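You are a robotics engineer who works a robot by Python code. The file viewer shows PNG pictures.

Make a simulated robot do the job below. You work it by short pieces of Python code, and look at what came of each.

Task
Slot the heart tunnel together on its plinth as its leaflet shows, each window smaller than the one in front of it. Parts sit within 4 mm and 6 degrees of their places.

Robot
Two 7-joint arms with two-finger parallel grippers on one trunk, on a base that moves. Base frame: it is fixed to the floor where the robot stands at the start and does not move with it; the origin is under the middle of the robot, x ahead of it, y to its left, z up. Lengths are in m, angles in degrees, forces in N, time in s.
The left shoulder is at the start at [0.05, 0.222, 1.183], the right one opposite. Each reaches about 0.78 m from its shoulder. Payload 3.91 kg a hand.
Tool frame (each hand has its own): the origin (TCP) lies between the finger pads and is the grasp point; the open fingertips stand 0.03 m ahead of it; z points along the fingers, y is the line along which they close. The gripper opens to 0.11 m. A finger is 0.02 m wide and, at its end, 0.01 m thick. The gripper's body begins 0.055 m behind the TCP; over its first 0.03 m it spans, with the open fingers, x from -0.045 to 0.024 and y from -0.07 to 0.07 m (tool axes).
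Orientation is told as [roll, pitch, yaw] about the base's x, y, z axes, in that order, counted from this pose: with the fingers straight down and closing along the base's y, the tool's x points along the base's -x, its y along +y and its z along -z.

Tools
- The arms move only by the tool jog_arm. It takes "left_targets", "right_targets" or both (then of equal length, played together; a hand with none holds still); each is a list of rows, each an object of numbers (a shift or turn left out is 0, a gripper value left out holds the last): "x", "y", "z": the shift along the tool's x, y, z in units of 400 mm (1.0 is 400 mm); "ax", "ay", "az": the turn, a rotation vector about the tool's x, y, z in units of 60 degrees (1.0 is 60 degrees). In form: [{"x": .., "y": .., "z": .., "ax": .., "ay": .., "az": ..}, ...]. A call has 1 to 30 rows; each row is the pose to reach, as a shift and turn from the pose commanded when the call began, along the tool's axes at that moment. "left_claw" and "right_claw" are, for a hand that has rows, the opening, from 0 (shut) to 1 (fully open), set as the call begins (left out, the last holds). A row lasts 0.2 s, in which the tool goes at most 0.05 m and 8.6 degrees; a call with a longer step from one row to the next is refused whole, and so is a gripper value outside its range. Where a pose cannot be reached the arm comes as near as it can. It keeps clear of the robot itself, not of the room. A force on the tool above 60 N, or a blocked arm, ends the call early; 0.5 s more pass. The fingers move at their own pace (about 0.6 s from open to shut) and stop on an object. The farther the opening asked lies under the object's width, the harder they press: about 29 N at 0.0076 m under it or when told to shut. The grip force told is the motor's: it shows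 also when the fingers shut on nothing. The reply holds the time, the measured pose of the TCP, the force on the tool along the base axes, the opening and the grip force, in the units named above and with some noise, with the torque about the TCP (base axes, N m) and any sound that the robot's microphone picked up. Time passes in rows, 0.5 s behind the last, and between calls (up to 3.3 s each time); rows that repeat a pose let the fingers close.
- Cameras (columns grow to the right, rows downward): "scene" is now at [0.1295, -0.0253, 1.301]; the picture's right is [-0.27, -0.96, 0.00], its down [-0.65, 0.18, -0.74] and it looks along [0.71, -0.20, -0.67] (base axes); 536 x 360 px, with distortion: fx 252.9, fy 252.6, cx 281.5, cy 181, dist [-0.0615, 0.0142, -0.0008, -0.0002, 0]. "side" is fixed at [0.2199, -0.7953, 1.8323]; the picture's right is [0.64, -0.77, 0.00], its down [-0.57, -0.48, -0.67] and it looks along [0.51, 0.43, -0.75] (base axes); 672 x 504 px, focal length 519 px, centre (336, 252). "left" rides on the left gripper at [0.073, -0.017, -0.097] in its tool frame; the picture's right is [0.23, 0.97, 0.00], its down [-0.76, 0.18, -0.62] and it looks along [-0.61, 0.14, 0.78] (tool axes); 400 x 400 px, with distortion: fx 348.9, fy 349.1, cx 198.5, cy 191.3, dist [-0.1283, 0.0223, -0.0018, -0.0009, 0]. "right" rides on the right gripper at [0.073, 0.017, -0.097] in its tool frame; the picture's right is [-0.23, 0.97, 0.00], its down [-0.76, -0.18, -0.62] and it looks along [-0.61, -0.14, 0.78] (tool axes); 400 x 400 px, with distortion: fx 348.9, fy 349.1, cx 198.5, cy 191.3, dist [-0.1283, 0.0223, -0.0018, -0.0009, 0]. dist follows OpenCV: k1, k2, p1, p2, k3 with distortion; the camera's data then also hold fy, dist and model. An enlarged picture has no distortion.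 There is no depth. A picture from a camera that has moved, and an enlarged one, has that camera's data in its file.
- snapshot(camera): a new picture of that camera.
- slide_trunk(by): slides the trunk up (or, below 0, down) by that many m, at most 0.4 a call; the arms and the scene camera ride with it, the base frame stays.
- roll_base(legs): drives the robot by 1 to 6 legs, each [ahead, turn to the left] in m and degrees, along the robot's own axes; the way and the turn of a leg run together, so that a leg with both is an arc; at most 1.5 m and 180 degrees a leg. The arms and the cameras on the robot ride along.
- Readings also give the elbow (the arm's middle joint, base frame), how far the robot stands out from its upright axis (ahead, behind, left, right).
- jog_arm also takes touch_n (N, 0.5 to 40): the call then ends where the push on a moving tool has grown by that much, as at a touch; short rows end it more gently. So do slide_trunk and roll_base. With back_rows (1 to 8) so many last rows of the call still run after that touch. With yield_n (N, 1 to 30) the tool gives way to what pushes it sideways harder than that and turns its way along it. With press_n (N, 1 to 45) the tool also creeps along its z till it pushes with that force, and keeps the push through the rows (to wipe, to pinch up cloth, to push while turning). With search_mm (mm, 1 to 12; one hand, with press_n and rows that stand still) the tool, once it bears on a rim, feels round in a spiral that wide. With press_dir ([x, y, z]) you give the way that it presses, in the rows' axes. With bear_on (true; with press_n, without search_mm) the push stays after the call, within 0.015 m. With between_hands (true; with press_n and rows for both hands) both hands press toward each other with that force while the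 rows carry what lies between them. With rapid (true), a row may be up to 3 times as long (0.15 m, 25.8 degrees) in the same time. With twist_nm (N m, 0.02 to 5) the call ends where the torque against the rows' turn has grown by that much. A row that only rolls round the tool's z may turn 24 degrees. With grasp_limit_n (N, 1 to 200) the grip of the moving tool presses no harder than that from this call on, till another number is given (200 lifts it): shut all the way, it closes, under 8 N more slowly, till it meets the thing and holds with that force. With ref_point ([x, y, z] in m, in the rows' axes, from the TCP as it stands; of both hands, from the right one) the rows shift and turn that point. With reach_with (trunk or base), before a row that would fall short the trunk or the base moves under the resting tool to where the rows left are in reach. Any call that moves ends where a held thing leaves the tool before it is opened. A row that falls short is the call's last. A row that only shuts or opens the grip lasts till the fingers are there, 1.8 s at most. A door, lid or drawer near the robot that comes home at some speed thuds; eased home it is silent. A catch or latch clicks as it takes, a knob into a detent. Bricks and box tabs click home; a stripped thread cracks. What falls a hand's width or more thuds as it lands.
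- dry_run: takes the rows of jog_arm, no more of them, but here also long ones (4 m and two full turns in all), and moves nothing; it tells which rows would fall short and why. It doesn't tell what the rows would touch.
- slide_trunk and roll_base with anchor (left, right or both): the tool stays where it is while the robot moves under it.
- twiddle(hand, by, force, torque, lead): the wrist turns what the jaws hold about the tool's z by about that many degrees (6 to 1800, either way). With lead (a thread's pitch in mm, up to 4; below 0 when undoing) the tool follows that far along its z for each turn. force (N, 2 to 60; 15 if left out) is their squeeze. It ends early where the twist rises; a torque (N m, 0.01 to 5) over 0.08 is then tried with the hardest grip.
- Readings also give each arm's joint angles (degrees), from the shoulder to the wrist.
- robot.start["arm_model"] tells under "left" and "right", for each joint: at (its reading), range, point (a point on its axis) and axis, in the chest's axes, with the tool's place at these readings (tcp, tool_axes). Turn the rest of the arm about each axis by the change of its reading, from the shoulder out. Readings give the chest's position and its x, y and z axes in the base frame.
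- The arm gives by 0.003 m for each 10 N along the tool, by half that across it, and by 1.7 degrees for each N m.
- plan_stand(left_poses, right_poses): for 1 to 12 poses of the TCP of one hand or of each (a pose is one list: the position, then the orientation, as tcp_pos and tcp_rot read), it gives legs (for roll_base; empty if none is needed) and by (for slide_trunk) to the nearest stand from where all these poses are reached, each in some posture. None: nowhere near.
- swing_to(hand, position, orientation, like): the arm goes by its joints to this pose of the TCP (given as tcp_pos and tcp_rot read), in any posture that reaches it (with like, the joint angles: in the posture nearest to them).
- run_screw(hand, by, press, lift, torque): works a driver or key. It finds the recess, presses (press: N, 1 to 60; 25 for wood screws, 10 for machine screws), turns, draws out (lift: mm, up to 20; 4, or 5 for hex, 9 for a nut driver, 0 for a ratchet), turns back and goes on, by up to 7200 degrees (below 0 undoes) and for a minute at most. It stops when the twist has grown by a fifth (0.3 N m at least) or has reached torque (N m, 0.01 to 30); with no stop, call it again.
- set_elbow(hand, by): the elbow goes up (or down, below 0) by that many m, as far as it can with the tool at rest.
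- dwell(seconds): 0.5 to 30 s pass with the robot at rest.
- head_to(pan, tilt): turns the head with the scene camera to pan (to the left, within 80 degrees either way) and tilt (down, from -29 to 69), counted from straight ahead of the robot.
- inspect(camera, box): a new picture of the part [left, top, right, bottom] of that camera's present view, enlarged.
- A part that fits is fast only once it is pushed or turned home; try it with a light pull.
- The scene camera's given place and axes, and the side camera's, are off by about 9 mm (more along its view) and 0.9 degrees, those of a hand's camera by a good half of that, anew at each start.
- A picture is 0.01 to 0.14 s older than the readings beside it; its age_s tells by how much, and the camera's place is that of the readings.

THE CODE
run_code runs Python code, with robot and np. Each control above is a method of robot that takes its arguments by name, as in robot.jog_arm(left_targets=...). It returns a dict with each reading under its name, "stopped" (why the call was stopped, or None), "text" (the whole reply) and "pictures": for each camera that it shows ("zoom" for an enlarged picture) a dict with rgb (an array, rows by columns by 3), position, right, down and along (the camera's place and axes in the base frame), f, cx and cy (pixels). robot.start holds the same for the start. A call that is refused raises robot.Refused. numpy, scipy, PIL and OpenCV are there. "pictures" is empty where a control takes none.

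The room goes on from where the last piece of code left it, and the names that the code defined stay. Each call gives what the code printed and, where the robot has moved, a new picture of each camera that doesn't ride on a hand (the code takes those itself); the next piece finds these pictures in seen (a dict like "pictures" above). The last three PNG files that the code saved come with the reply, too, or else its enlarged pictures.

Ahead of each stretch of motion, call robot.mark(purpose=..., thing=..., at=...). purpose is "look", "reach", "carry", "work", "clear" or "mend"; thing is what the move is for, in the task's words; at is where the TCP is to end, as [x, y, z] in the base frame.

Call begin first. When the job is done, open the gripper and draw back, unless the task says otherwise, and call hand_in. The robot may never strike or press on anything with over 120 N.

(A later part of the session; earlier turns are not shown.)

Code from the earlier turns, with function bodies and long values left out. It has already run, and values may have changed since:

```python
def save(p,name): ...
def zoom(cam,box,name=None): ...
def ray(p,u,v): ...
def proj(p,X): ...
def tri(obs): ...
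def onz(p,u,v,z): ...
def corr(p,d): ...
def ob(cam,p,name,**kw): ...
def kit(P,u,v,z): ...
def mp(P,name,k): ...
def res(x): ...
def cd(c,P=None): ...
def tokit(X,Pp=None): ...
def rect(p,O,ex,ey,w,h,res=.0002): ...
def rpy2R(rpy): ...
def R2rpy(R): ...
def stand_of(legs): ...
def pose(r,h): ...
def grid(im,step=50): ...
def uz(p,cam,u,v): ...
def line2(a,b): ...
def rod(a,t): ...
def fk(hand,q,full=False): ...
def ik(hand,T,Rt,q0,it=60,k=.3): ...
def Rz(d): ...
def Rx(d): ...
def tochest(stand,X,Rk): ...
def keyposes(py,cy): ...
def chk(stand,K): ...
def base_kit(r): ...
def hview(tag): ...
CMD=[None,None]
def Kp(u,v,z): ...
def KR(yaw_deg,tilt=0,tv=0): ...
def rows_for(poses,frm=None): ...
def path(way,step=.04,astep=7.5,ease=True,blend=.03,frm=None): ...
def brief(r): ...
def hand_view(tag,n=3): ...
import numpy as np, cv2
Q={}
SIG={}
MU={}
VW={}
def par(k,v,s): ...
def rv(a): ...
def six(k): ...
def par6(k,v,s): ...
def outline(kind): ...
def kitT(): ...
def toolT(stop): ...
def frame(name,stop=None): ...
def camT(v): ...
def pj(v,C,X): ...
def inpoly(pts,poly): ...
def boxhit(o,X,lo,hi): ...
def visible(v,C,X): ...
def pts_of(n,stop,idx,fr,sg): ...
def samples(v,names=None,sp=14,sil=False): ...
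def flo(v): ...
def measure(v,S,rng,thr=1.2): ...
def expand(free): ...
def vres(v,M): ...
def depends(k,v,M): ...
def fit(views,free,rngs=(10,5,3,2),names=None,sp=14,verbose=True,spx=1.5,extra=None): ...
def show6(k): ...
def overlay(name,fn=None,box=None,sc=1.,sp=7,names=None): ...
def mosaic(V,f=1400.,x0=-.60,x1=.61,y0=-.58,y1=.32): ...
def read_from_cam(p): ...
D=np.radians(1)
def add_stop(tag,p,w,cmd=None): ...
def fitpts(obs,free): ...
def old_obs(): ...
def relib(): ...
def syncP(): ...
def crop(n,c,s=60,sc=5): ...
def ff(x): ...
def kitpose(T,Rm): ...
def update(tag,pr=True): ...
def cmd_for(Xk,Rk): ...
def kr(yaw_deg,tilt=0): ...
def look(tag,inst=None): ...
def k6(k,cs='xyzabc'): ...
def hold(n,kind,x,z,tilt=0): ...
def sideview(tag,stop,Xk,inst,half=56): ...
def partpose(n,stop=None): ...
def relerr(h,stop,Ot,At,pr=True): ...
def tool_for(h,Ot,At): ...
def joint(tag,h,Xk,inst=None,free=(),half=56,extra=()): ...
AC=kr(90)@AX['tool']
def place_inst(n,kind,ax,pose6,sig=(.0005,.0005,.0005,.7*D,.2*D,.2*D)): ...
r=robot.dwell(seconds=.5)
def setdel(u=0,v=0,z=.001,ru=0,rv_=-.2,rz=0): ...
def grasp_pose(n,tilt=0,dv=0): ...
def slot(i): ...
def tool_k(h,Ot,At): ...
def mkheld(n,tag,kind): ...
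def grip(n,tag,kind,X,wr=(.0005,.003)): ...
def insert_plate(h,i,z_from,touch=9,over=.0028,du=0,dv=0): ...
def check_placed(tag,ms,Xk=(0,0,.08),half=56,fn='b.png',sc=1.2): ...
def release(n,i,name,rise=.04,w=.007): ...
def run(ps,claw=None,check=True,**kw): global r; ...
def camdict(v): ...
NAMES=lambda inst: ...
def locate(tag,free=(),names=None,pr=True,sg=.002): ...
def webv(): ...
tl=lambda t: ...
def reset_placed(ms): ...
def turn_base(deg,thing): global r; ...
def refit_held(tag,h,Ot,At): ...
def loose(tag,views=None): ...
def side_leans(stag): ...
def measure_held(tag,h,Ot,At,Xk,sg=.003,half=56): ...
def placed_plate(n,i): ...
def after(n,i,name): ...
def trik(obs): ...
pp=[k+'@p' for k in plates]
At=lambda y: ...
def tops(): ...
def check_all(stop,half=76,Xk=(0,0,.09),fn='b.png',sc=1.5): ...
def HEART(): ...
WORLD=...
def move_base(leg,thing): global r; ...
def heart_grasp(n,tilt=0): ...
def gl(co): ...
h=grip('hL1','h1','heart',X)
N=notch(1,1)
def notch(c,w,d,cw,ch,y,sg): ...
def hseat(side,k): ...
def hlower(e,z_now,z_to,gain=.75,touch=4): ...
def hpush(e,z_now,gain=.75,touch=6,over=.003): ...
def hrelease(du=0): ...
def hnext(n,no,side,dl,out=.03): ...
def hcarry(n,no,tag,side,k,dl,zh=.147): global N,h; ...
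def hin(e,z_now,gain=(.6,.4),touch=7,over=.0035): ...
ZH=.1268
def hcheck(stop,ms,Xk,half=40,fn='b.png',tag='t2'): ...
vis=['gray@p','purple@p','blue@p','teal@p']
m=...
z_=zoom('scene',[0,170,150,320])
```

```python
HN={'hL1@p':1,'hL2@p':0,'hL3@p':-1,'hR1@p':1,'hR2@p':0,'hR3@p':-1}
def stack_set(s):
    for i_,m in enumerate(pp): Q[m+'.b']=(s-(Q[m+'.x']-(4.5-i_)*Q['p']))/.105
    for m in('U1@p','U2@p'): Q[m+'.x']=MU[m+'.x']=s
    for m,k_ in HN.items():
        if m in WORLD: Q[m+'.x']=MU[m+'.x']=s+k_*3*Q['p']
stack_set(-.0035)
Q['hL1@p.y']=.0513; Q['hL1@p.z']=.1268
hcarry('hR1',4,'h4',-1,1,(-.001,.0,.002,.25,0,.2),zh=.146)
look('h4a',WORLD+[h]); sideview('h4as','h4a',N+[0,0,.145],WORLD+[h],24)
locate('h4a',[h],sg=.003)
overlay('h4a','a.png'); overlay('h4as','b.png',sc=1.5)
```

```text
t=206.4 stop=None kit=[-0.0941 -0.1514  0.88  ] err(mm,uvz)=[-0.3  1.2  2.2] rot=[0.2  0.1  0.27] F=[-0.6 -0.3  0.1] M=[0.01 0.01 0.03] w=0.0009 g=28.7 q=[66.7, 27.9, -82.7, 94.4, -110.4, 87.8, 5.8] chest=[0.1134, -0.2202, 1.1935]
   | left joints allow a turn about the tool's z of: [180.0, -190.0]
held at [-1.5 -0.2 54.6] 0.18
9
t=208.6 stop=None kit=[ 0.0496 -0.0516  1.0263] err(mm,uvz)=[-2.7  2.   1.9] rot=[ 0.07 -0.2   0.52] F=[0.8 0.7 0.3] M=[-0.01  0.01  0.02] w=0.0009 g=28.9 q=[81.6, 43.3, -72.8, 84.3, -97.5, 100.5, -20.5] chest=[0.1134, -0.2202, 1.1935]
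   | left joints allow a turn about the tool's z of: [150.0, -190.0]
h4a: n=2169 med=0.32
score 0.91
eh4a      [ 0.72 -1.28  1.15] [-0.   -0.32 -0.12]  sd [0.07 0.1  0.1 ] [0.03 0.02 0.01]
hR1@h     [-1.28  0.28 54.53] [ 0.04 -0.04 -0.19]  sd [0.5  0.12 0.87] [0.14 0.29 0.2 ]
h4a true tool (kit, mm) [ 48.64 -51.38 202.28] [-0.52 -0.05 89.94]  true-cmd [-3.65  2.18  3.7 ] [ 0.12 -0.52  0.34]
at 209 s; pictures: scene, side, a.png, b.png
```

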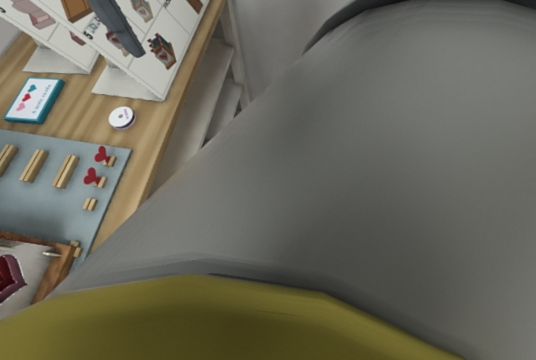

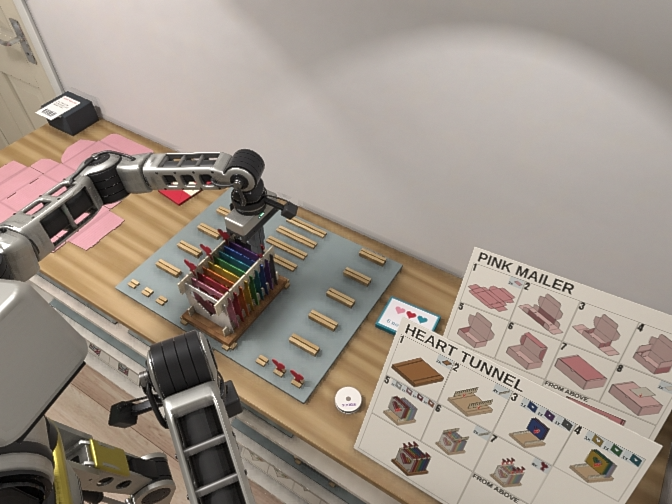

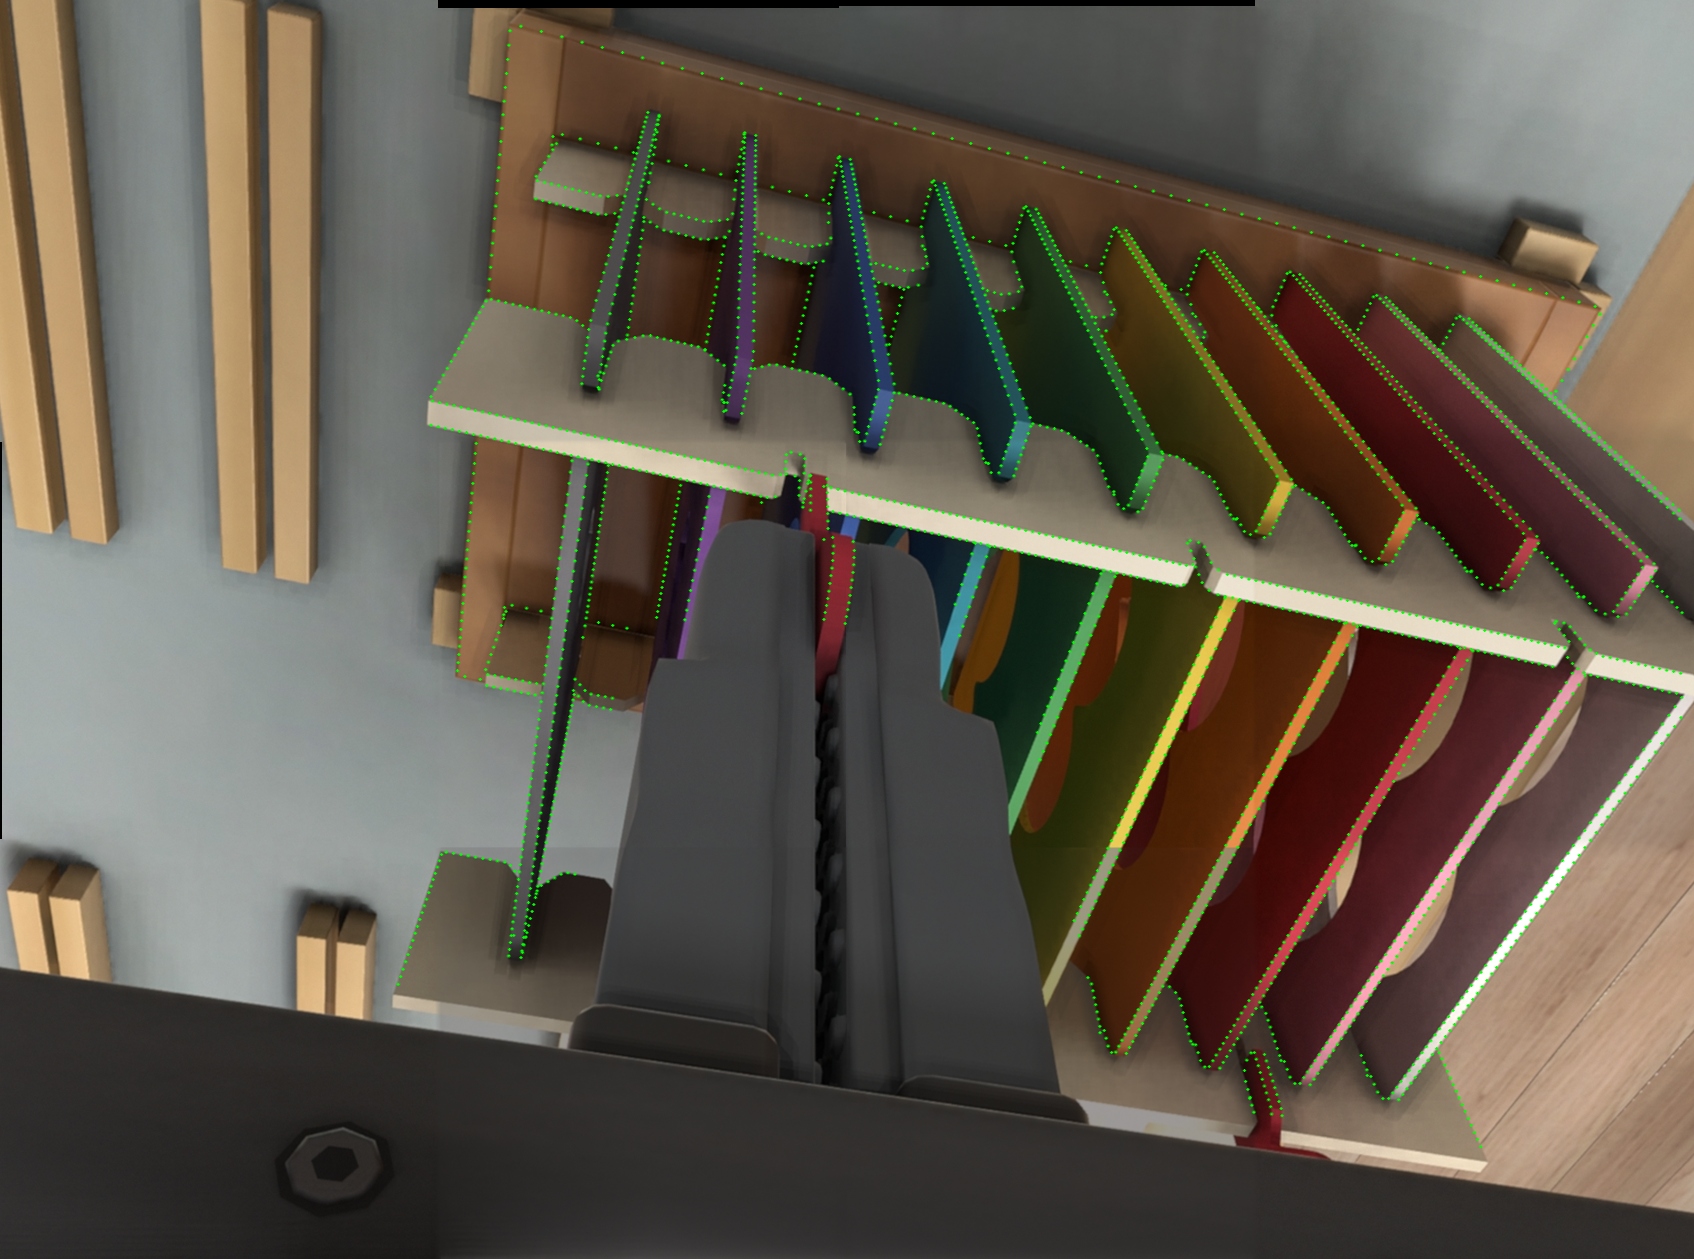

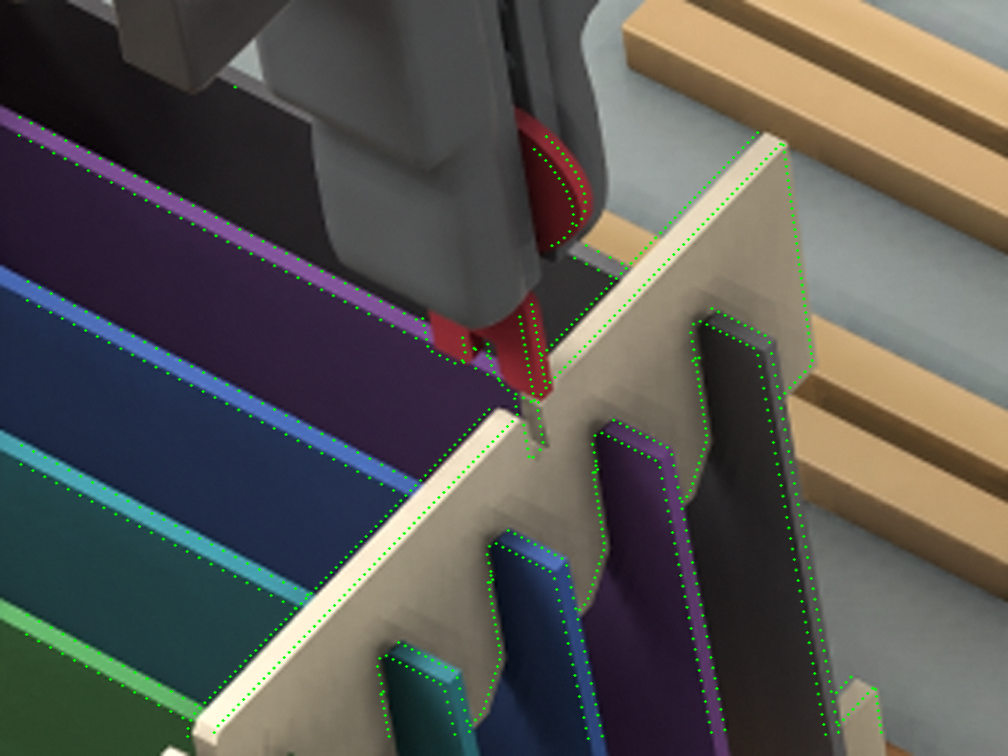

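```python
def hjoint(tag,h,side,k,zt):
    U='U1@p' if side>0 else 'U2@p'
    for c_,s_ in zip('xzb',(.002,.002,.7*D)): SIG[h+'.'+c_]=s_
    for m in('U1@p','U2@p'): SIG[m+'.x']=.003; SIG[m+'.y']=.001; SIG[m+'.a']=2*D
    coarse([tag,tag+'s'],k6(h),[.0015,.0003,.002,.15*D,.6*D,.15*D],[h],Rg=50)
    ks=list(dict.fromkeys(['e'+tag,h,U+'.x',U+'.y',U+'.a']+VW[tag]['loose']))
    fit([tag,tag+'s'],ks,rngs=(4,3,2,2),names=[n_ for n_ in NAMES(WORLD+[h]) if n_ not in HN],sp=10); show6(h); show6(U); update(tag)
    Nn=hseat(side,k); print('notch',(Nn*1000).round(2),'tops',(tops()[0]*1000).round(1))
    return relerr(h,tag,Nn+[0,0,zt],AC)[0],Nn
e,N=hjoint('h4a',h,-1,1,.146)
overlay('h4a','a.png',box=[600,350,1100,700],sc=2); overlay('h4as','c.png',sc=1.5)
hcheck('h2',['hL1@p','hL2@p','hL3@p'],(-.01,.051,.15))
```

```text
h4a: n=2149 med=0.36; h4as: n=557 med=0.33
hR1@h     [-1.12  0.23 54.31] [ 0.06 -0.03 -0.18]  sd [0.14 0.07 0.19] [0.12 0.26 0.19]
U2@p      [ -3.1  -51.93 105.63] [0.08 0.   0.07]  sd [0.04 0.04 0.63] [0.06 0.16 0.09]
h4a true tool (kit, mm) [ 49.15 -51.87 202.14] [-0.38 -0.14 89.95]  true-cmd [-3.14  1.69  3.56] [ 0.21 -0.38  0.35]
notch [ 51.48 -51.98   0.  ] tops [-3.4 -3.4 -3.4 -3.3 -3.4 -3.4 -3.4 -3.5 -3.2 -2.9]
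part minus target (u,v,z mm) [-2.19  1.35  1.83] rot (u,v,z deg) [-0.   -0.44  0.13]
hL1@p     [ 51.2   51.18 126.93] [-0.39  0.1  -0.31]  sd [0.54 0.65 0.9 ] [0.65 0.46 0.47]
hL2@p     [ -2.63  50.63 127.13] [-6.2  -3.22 -0.2 ]  sd [0.5  0.68 0.94] [0.84 0.41 0.4 ]
hL3@p     [-57.73  51.02 127.21] [-0.3   0.1  -0.39]  sd [0.46 0.68 0.95] [0.69 0.36 0.35]
at 209 s; pictures: a.png, c.png, b.png
```

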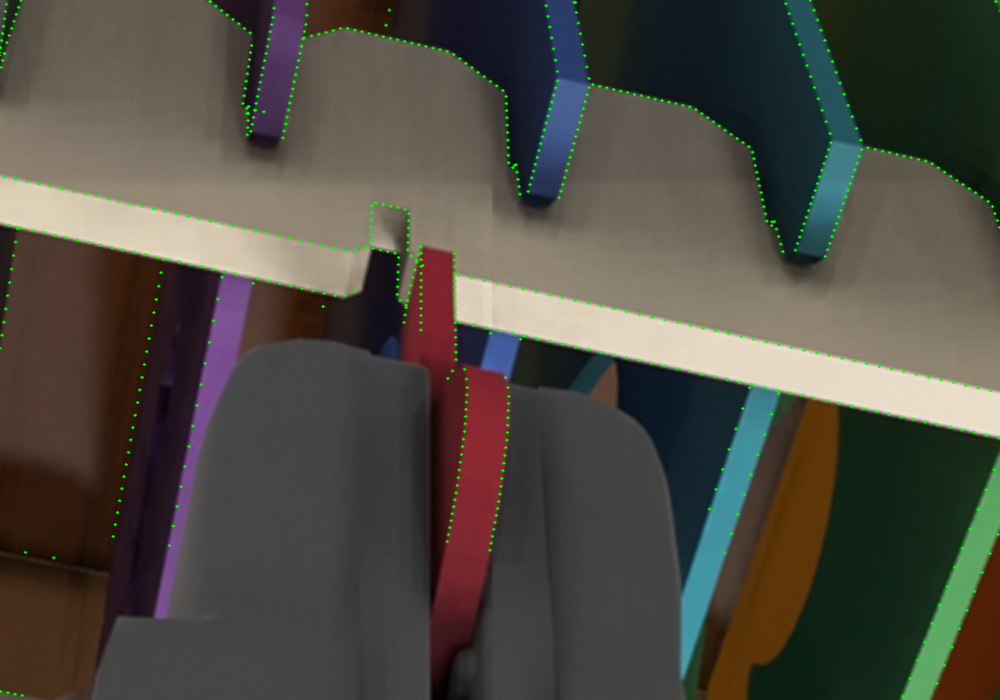

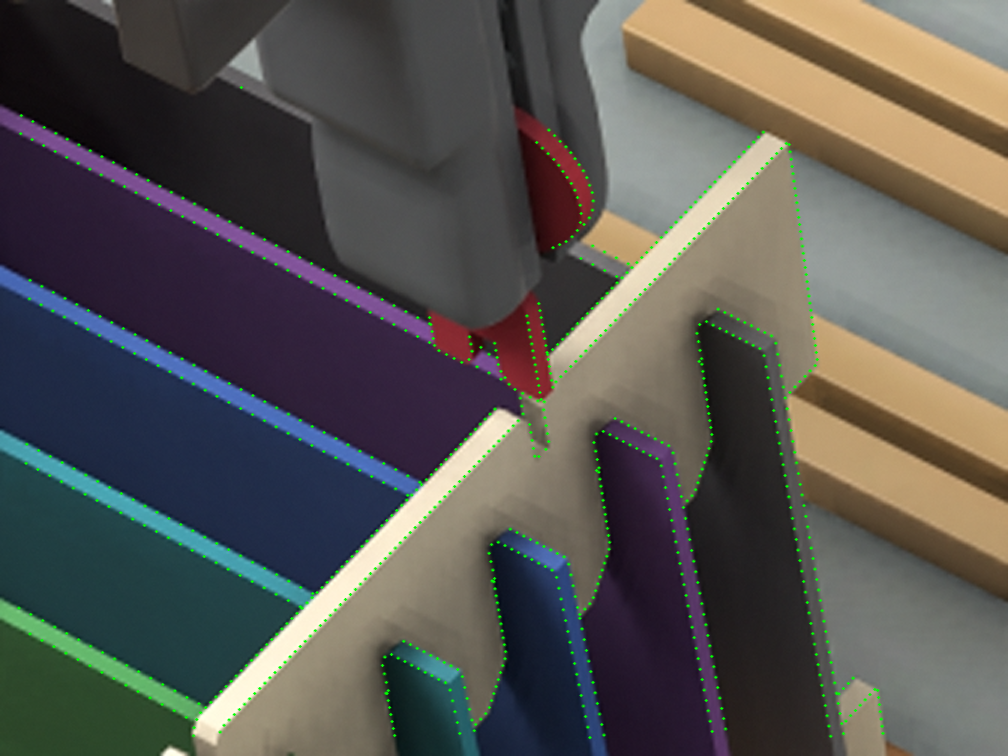

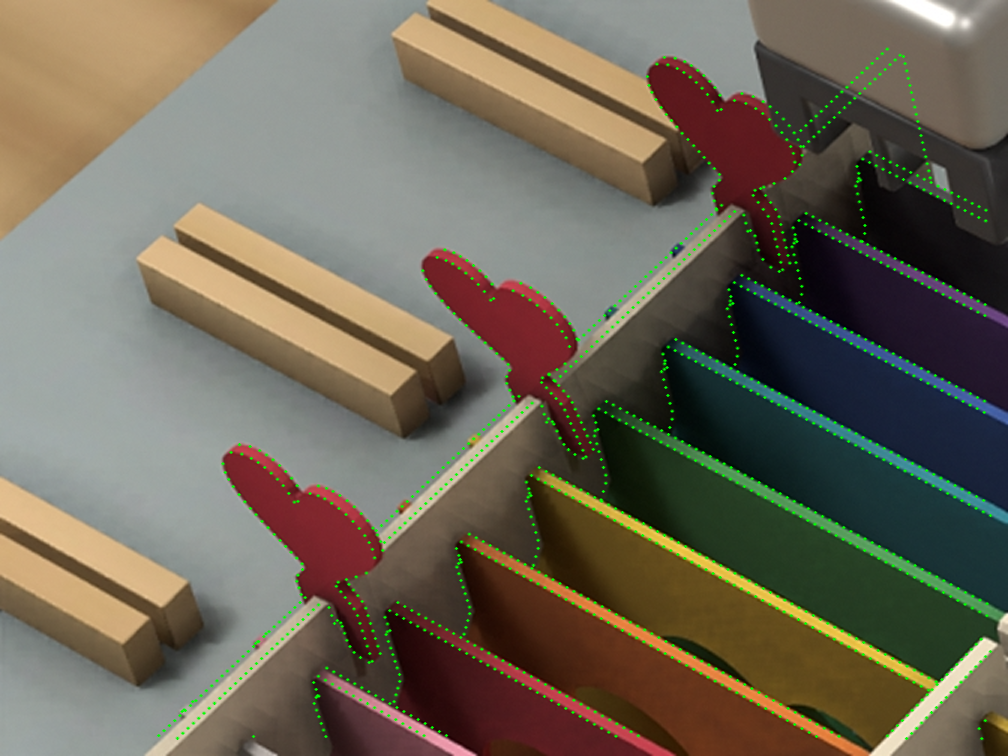

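```python
def hmeas(tag,side,k,zt,sg=.002):
    look(tag,WORLD+[h]); sideview(tag+'s',tag,hseat(side,k)+[0,0,.143],WORLD+[h],24)
    # lean of the stack first, from the side view round the notch
    near=[m for m in pp if sum(len(s_['idx']) for s_ in samples(VW[tag+'s'],[m],10))>25]
    for m in near: coarse([tag+'s'],[m+'.b'],[2.5*D],[m],Rg=30,N=300)
    s_=float(np.median([tops()[0][pp.index(m)] for m in near])); stack_set(s_); print('stack',round(s_*1000,2))
    locate(tag,[h],sg=sg,pr=False)
    out=hjoint(tag,h,side,k,zt)
    overlay(tag,'a.png',box=[500,300,1200,750],sc=1.5); overlay(tag+'s','b.png',sc=1.5); return out
hlower(e,.146+e[2],.139,gain=.8,touch=3)
e,N=hmeas('h4b',-1,1,.139)
```

```text
t=209.4 stop=None kit=[ 0.0516 -0.0514  1.0164] err(mm,uvz)=[-2.5  3.2  0.8] rot=[ 0.17 -0.1   0.52] F=[-0.2 -0.3 -0.1] M=[0.   0.01 0.01] w=0.0009 g=28.9 q=[80.8, 42.7, -73.3, 83.2, -98.2, 99.6, -21.1] chest=[0.1134, -0.2202, 1.1935]
   | left joints allow a turn about the tool's z of: [150.0, -200.0]
stack -2.85
h4b: n=2116 med=0.32; h4bs: n=526 med=0.28
hR1@h     [-1.12  0.22 54.39] [ 0.08 -0.05 -0.19]  sd [0.12 0.06 0.19] [0.11 0.24 0.19]
U2@p      [ -2.58 -51.89 105.63] [0.03 0.   0.07]  sd [0.04 0.04 0.63] [0.06 0.16 0.09]
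h4b true tool (kit, mm) [ 52.03 -53.88 192.61] [-0.31 -0.29 89.98]  true-cmd [-2.01  0.78  2.86] [ 0.36 -0.31  0.38]
notch [ 52.   -51.91   0.  ] tops [-2.8 -2.9 -2.8 -2.8 -2.8 -2.8 -2.9 -2.9 -2.6 -2.4]
part minus target (u,v,z mm) [ 0.11 -0.58 -0.78] rot (u,v,z deg) [ 0.16 -0.39  0.16]
at 209 s; pictures: scene, side, a.png, b.png
```

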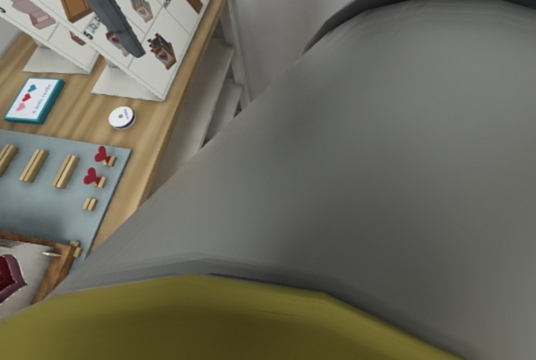

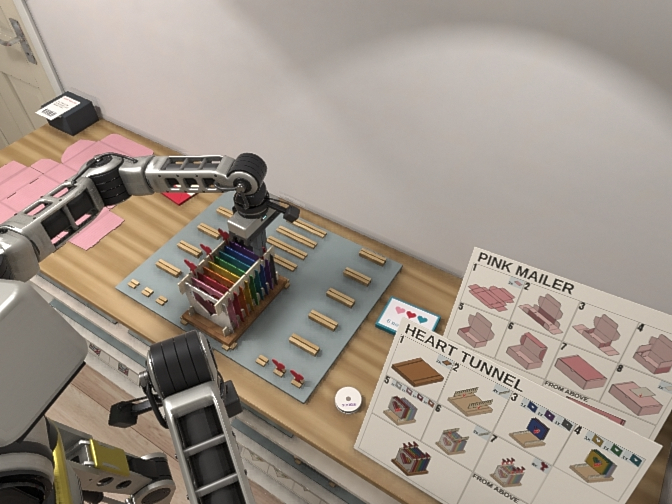

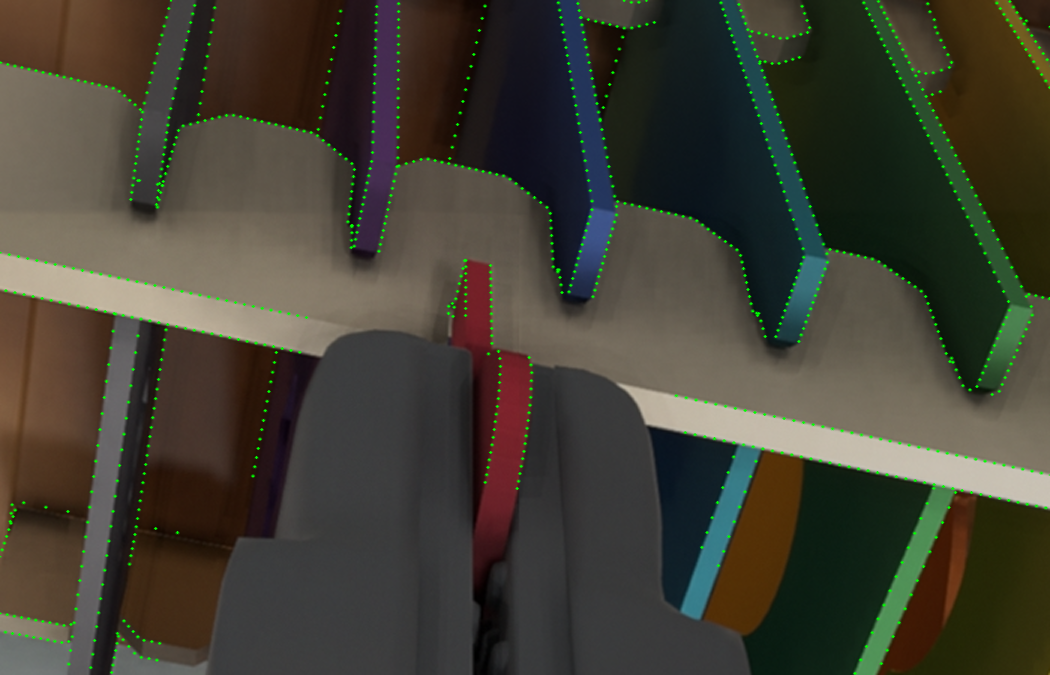

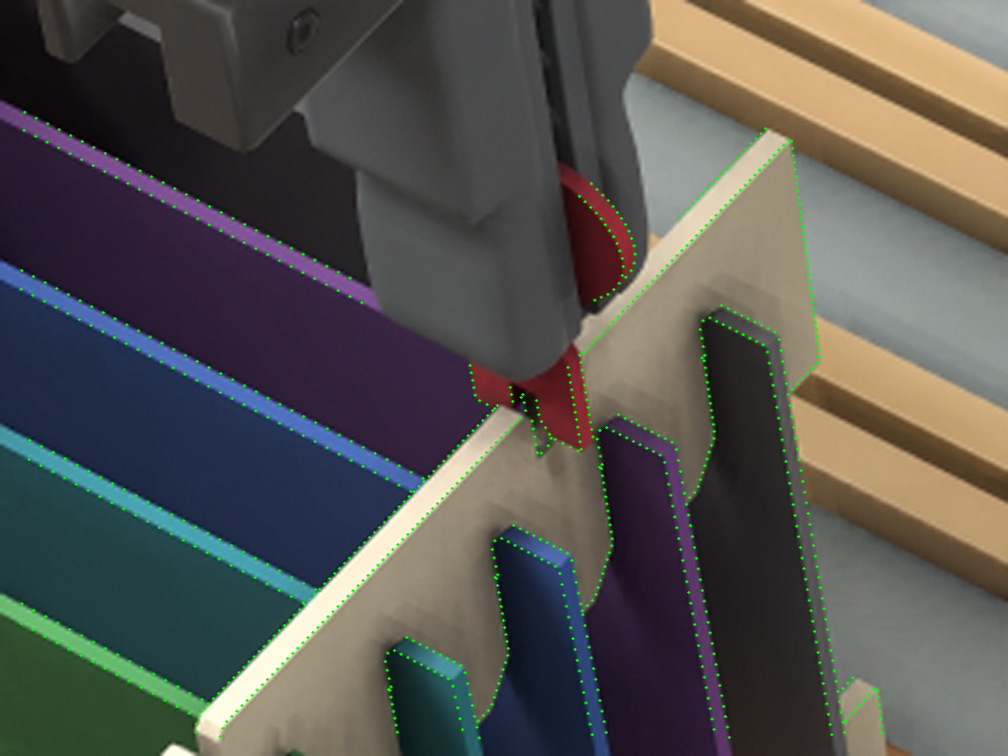

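```python
def hpush2(e,z_now,du=0,gain=.7,touch=4,over=.0025):
    Rk=kitT()[1]; lat=Rk@np.array([-gain*e[0],-gain*e[1],0]); Rr=CMD[1].copy(); z1=min(0,.136-z_now); sh=Rk@np.array([du,0,0])
    zs=[.1315,.129,ZH,ZH-over/2,ZH-over]; fs=[0,.6,1,1,1]
    return run([(CMD[0]+lat+[0,0,z1],Rr)]+[(CMD[0]+lat+f_*sh+[0,0,z_-z_now],Rr) for z_,f_ in zip(zs,fs)],touch_n=touch)
hpush2(e,.139+e[2],du=.0021)
e,N=hmeas('h4c',-1,1,ZH)
```

```text
t=211.5 stop=stopped in row 6 (left hand): the force on the tool changed by as much as was asked; the commanded pose now lies on the row's line, as far along as the tool got kit=[ 0.055  -0.052   1.0048] err(mm,uvz)=[-1.   2.2  0.8] rot=[ 0.17 -0.2   0.52] F=[-0.7  0.4  0.6] M=[0.05 0.01 0.01] w=0.0009 g=28.9 q=[79.7, 42.8, -73.7, 82.7, -98.9, 98.3, -21.7] chest=[0.1134, -0.2202, 1.1935]
   | left joints allow a turn about the tool's z of: [150.0, -200.0] / stopped in row 6 (left hand): the force on the tool changed by as much as was asked; the commanded pose now lies on the row's line, as far along as the tool got
stack -0.44
h4c: n=2017 med=0.41; h4cs: n=479 med=0.33
hR1@h     [-1.15  0.22 54.36] [ 0.09 -0.09 -0.18]  sd [0.14 0.06 0.21] [0.11 0.27 0.19]
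U2@p      [ -0.05 -50.99 105.63] [1.43 0.   0.07]  sd [0.04 0.05 0.63] [0.07 0.16 0.09]
h4c true tool (kit, mm) [ 54.61 -52.63 181.64] [-0.29 -0.28 89.83]  true-cmd [-1.46  1.62  3.49] [ 0.35 -0.29  0.23]
notch [ 54.53 -51.79   0.  ] tops [-0.  -0.2 -0.2 -0.1 -0.1 -0.1 -0.1 -0.1  0.2  0.4]
part minus target (u,v,z mm) [0.15 0.58 0.48] rot (u,v,z deg) [ 0.19 -0.38  0.01]
at 212 s; pictures: scene, side, a.png, b.png
```

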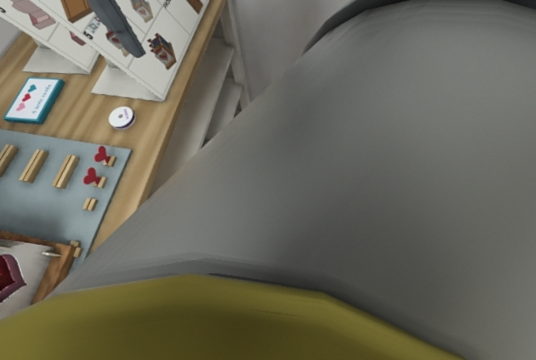

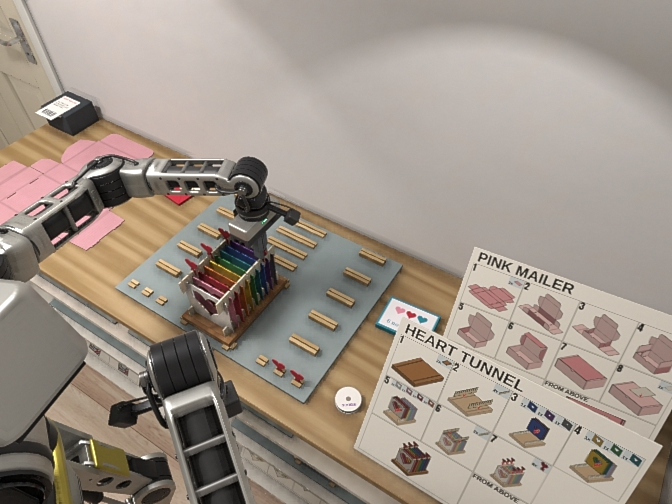

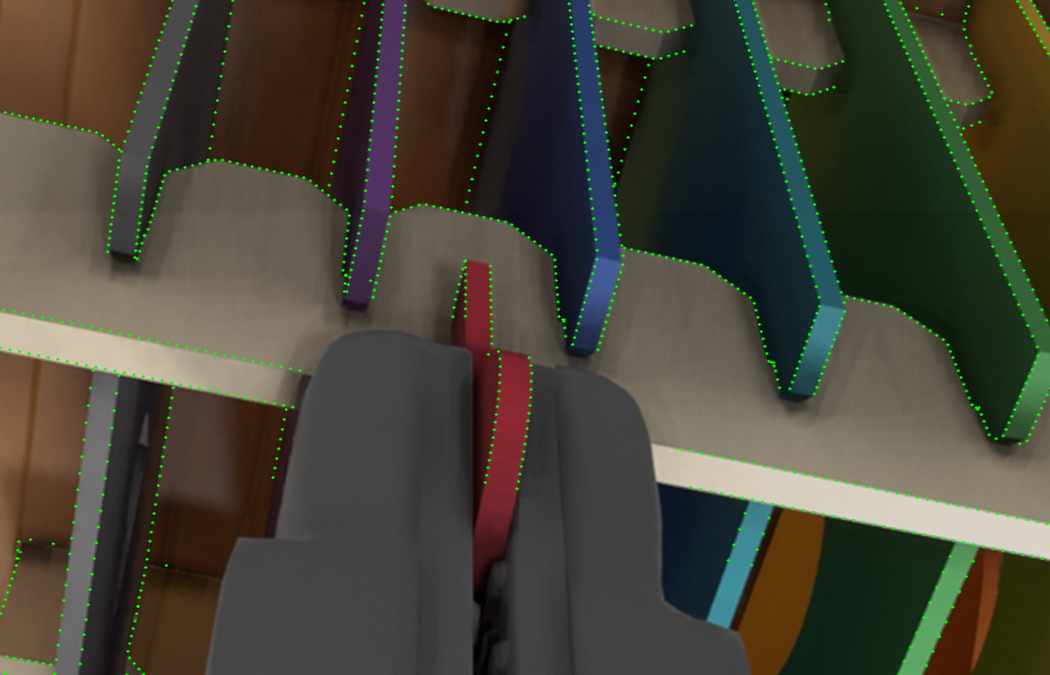

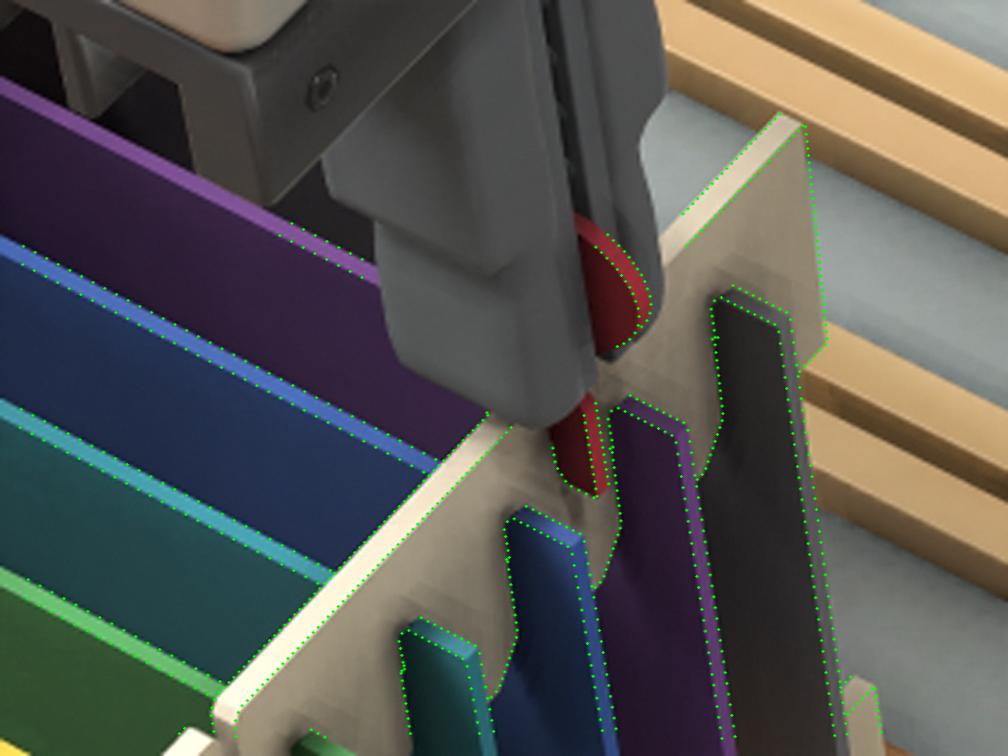

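```python
def lean_now(Xk,ms,stop):
    sideview('ln',stop,Xk,WORLD,40)
    for m in ms: Q[m+'.b']=0; coarse(['ln'],[m+'.b'],[2.5*D],[m],Rg=30,N=300)
    fit(['ln'],[m+'.b' for m in ms],rngs=(3,2),names=ms,sp=8,verbose=False)
    t_=[tops()[0][pp.index(m)] for m in ms]; print('tops',np.round(np.array(t_)*1000,2)); s_=float(np.median(t_)); stack_set(s_); return s_
def hrelease2():
    g=(CMD[0].copy(),CMD[1].copy())
    robot.mark(purpose='clear',thing='small red heart',at=[float(a) for a in g[0]+[0,0,.04]])
    run([g],claw=.024)
def hnextR(n,no,dl):
    Rk=kitT()[1]; up=(CMD[0]+Rk@np.array([0,-.012,.035]),CMD[1].copy())
    setdel(*dl); X,Rr=heart_grasp(n); g=cmd_for(X,Rr); u0=kitpose(up[0],up[1])[0][0]
    mid=cmd_for([u0+.25*(X[0]-u0),-.13,.2],Rr)
    ps=path([up,mid,cmd_for(X+[0,0,.055],Rr),g],step=.04); print(len(ps))
    robot.mark(purpose='reach',thing='small red heart %d'%no,at=[float(a) for a in g[0]])
    run(ps); return X
place_inst('hR1','heart','cross',[N[0],N[1],ZH,0,0,0],sig=(.001,.0005,.001,.7*D,.7*D,.5*D))
hrelease2()
lean_now((0,0,.13),['teal@p','green@p','yellow@p','orange@p'],'h4c'); overlay('ln','c.png',sc=1.5)
X=hnextR('hR2',5,(-.002,-.0005,.0025,.28,.1,.2))
look('h5'); SIG['eh5.z']=.0012; SIG['eh5.y']=.0015; locate('h5',['hR2'],sg=.004); overlay('h5','a.png',box=[450,350,1150,1100],sc=1)
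lean_now((0.05,0,.13),['gray@p','purple@p','blue@p'],'h5'); overlay('ln','b.png',sc=1.5)
```

```text
t=212.1 stop=None kit=[ 0.055  -0.052   1.0048] err(mm,uvz)=[-1.   2.2  0.8] rot=[ 0.27 -0.2   0.52] F=[ 0.2  0.5 -0.2] M=[ 0.03 -0.    0.04] w=0.024 g=0.1 q=[79.7, 42.9, -73.7, 82.8, -98.9, 98.3, -21.7] chest=[0.1134, -0.2202, 1.1935]
   | left joints allow a turn about the tool's z of: [150.0, -200.0]
tops [-0.1  -0.2  -0.17 -0.2 ]
10
t=214.4 stop=None kit=[-0.0937 -0.1974  0.8751] err(mm,uvz)=[ 0.3  1.2 -2.2] rot=[-0.02 -0.1   0.32] F=[ 0.8 -0.3  0.7] M=[-0.01  0.    0.01] w=0.024 g=0.1 q=[67.8, 19.1, -83.5, 84.1, -110.9, 86.6, 4.5] chest=[0.1135, -0.2202, 1.1935]
   | left joints allow a turn about the tool's z of: [180.0, -190.0]
h5: n=200 med=0.18
score 0.82
eh5       [ 0.74 -2.15  0.64] [ 0.01 -0.05 -0.06]  sd [0.11 0.15 0.48] [0.13 0.09 0.07]
hR2       [ -96.06 -199.02    0.  ] [0.   0.02 0.11]  sd [0.1  0.23 0.  ] [0.   0.13 0.12]
h5 true tool (kit, mm) [ -95.16 -199.77   48.75] [-0.24  0.23 89.98]  true-cmd [-1.18 -1.24 -2.75] [ 0.05 -0.14  0.18]
tops [-0.31 -0.26 -0.21]
at 214 s; pictures: scene, side, c.png, a.png, b.png
```

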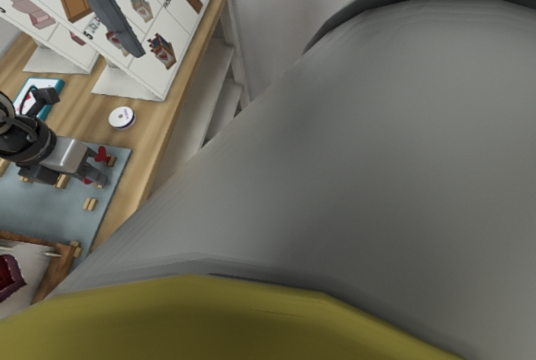

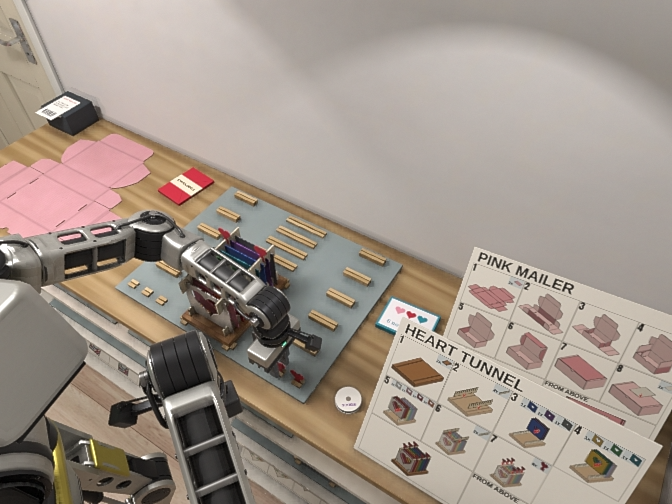

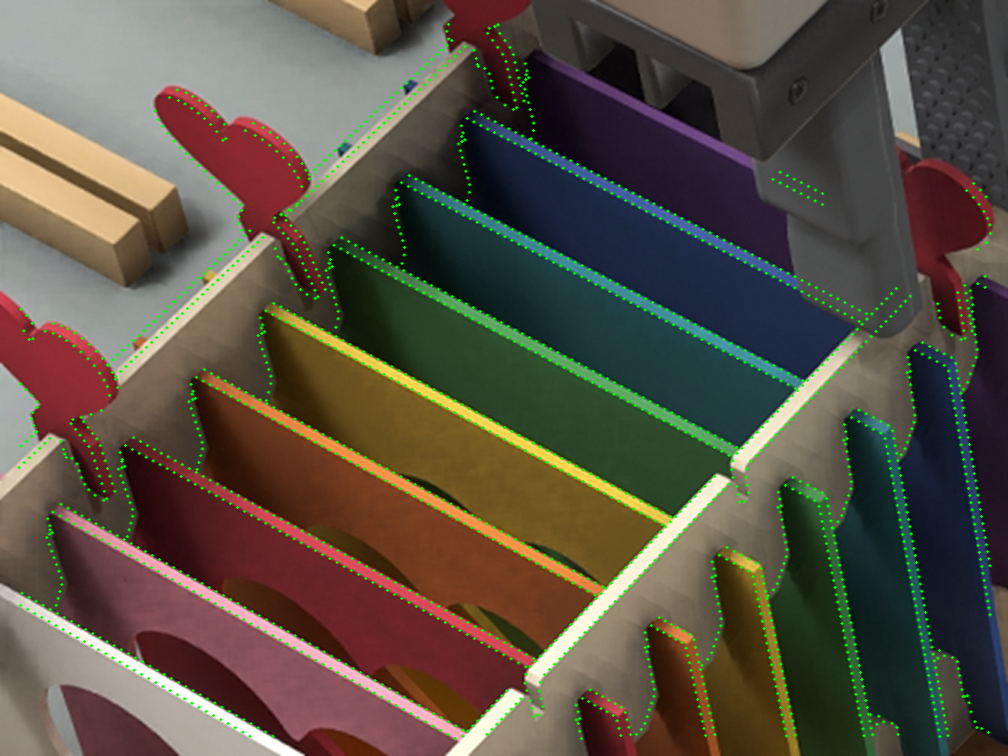

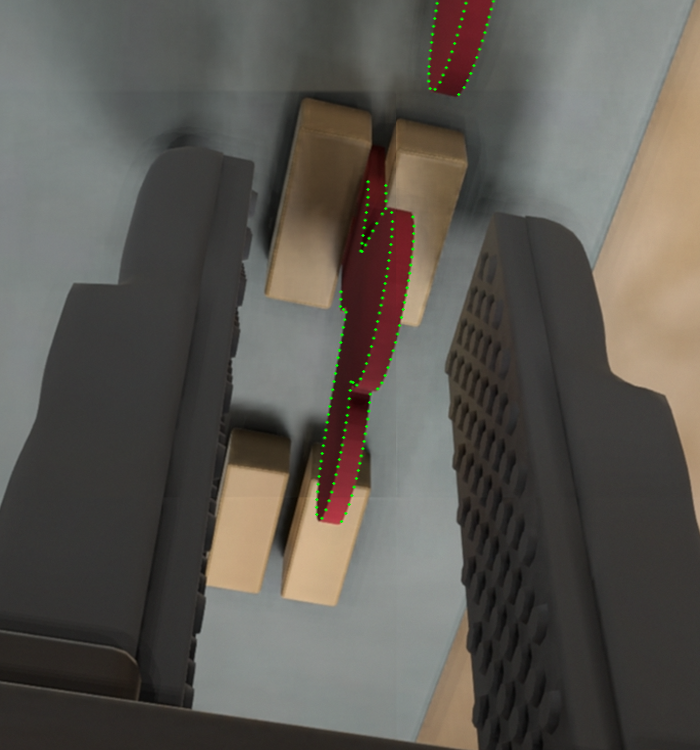

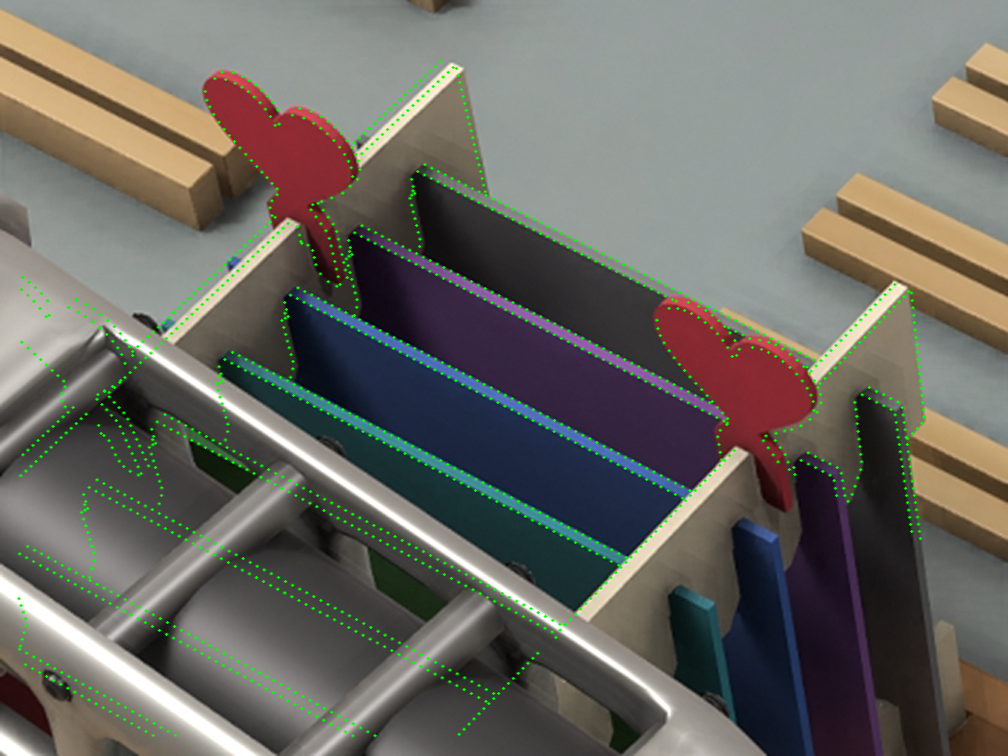

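```python
print('elbow',kitpose(np.array(r['left_elbow']),np.eye(3))[0])
def grip2(n,tag,zt=.0535):
    T,Rm=kitpose(*toolT(tag)); du=Q[n+'.x']+Q[n+'.b']*.034-T[0]; dz=zt-T[2]; dz=0 if abs(dz)<.002 else .85*dz
    g=(CMD[0]+kitT()[1]@np.array([.85*du,0,dz]),CMD[1].copy()); run([g,g,g],claw=0); h=mkheld(n,tag,'heart')
    Q[h+'.z']+=dz; MU[h+'.z']+=dz; assert .0004<r['left_gripper_width']<.003; return h,T
def hcarry2(n,no,tag,side,k,dl,zh=.146):
    global h,N
    h,X=grip2(n,tag); N=hseat(side,k); Rk=kitT()[1]; Rr=CMD[1].copy()
    up=(CMD[0]+[0,0,.035],Rr)
    setdel(*dl); g=tool_for(h,N+[0,0,zh],AC)
    lane=(g[0]+Rk@np.array([-.15*(N[0]-X[0]),side*.065,.016]),g[1]); pre=(g[0]+Rk@np.array([0,side*.012,.012]),g[1])
    ps=path([up,lane,pre,g],step=.04,blend=.024); print(len(ps))
    robot.mark(purpose='carry',thing='small red heart %d'%no,at=[float(a) for a in g[0]-[0,0,zh-ZH]])
    run(ps)
Q['U2@p.y']=MU['U2@p.y']=-.0519; Q['U2@p.a']=0; Q['U1@p.y']=.051; Q['U1@p.a']=0
hcarry2('hR2',5,'h5',-1,0,(-.002,.0012,.002,.25,-.25,.3))
e,N=hmeas('h5a',-1,0,.146,sg=.003)
```

```text
elbow [-0.0894  0.0899  0.2641]
t=215.1 stop=None kit=[-0.0943 -0.198   0.8786] err(mm,uvz)=[ 0.4  0.5 -2.8] rot=[-0.02 -0.1   0.32] F=[ 0.5  0.  -0.8] M=[0.   0.03 0.  ] w=0.0015 g=29.4 q=[68.3, 19.3, -83.2, 84.7, -110.5, 87.2, 4.8] chest=[0.1135, -0.2202, 1.1935]
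   | left joints allow a turn about the tool's z of: [180.0, -190.0]
held at [-0.9  0.2 48.7] -0.23
9
t=217.3 stop=None kit=[ 0.0024 -0.0548  1.0246] err(mm,uvz)=[ 0.5 -1.   2. ] rot=[0.18 0.05 0.01] F=[-1.3 -0.2  0.2] M=[-0.02 -0.02  0.01] w=0.0015 g=28.6 q=[79.8, 45.6, -72.0, 96.1, -95.8, 101.1, -11.5] chest=[0.1135, -0.2203, 1.1935]
   | left joints allow a turn about the tool's z of: [160.0, -180.0]
stack -0.16
h5a: n=2087 med=0.38; h5as: n=665 med=0.40
hR2@h     [-0.89  0.33 51.86] [-0.37 -0.33 -0.23]  sd [0.14 0.06 0.19] [0.11 0.26 0.19]
U2@p      [ -0.22 -51.63 105.63] [0.33 0.   0.07]  sd [0.05 0.05 0.63] [0.08 0.16 0.09]
h5a true tool (kit, mm) [  0.05 -55.79 200.68] [-0.07  0.35 89.36]  true-cmd [-1.9  -1.96  3.9 ] [ 0.12 -0.32 -0.14]
notch [ -0.22 -51.81   0.  ] tops [-0.1 -0.1 -0.1 -0.1 -0.2 -0.1 -0.1 -0.1  0.   0.2]
part minus target (u,v,z mm) [ 0.01 -3.41  2.82] rot (u,v,z deg) [ 0.21  0.3  -0.41]
at 217 s; pictures: scene, side, a.png, b.png
```

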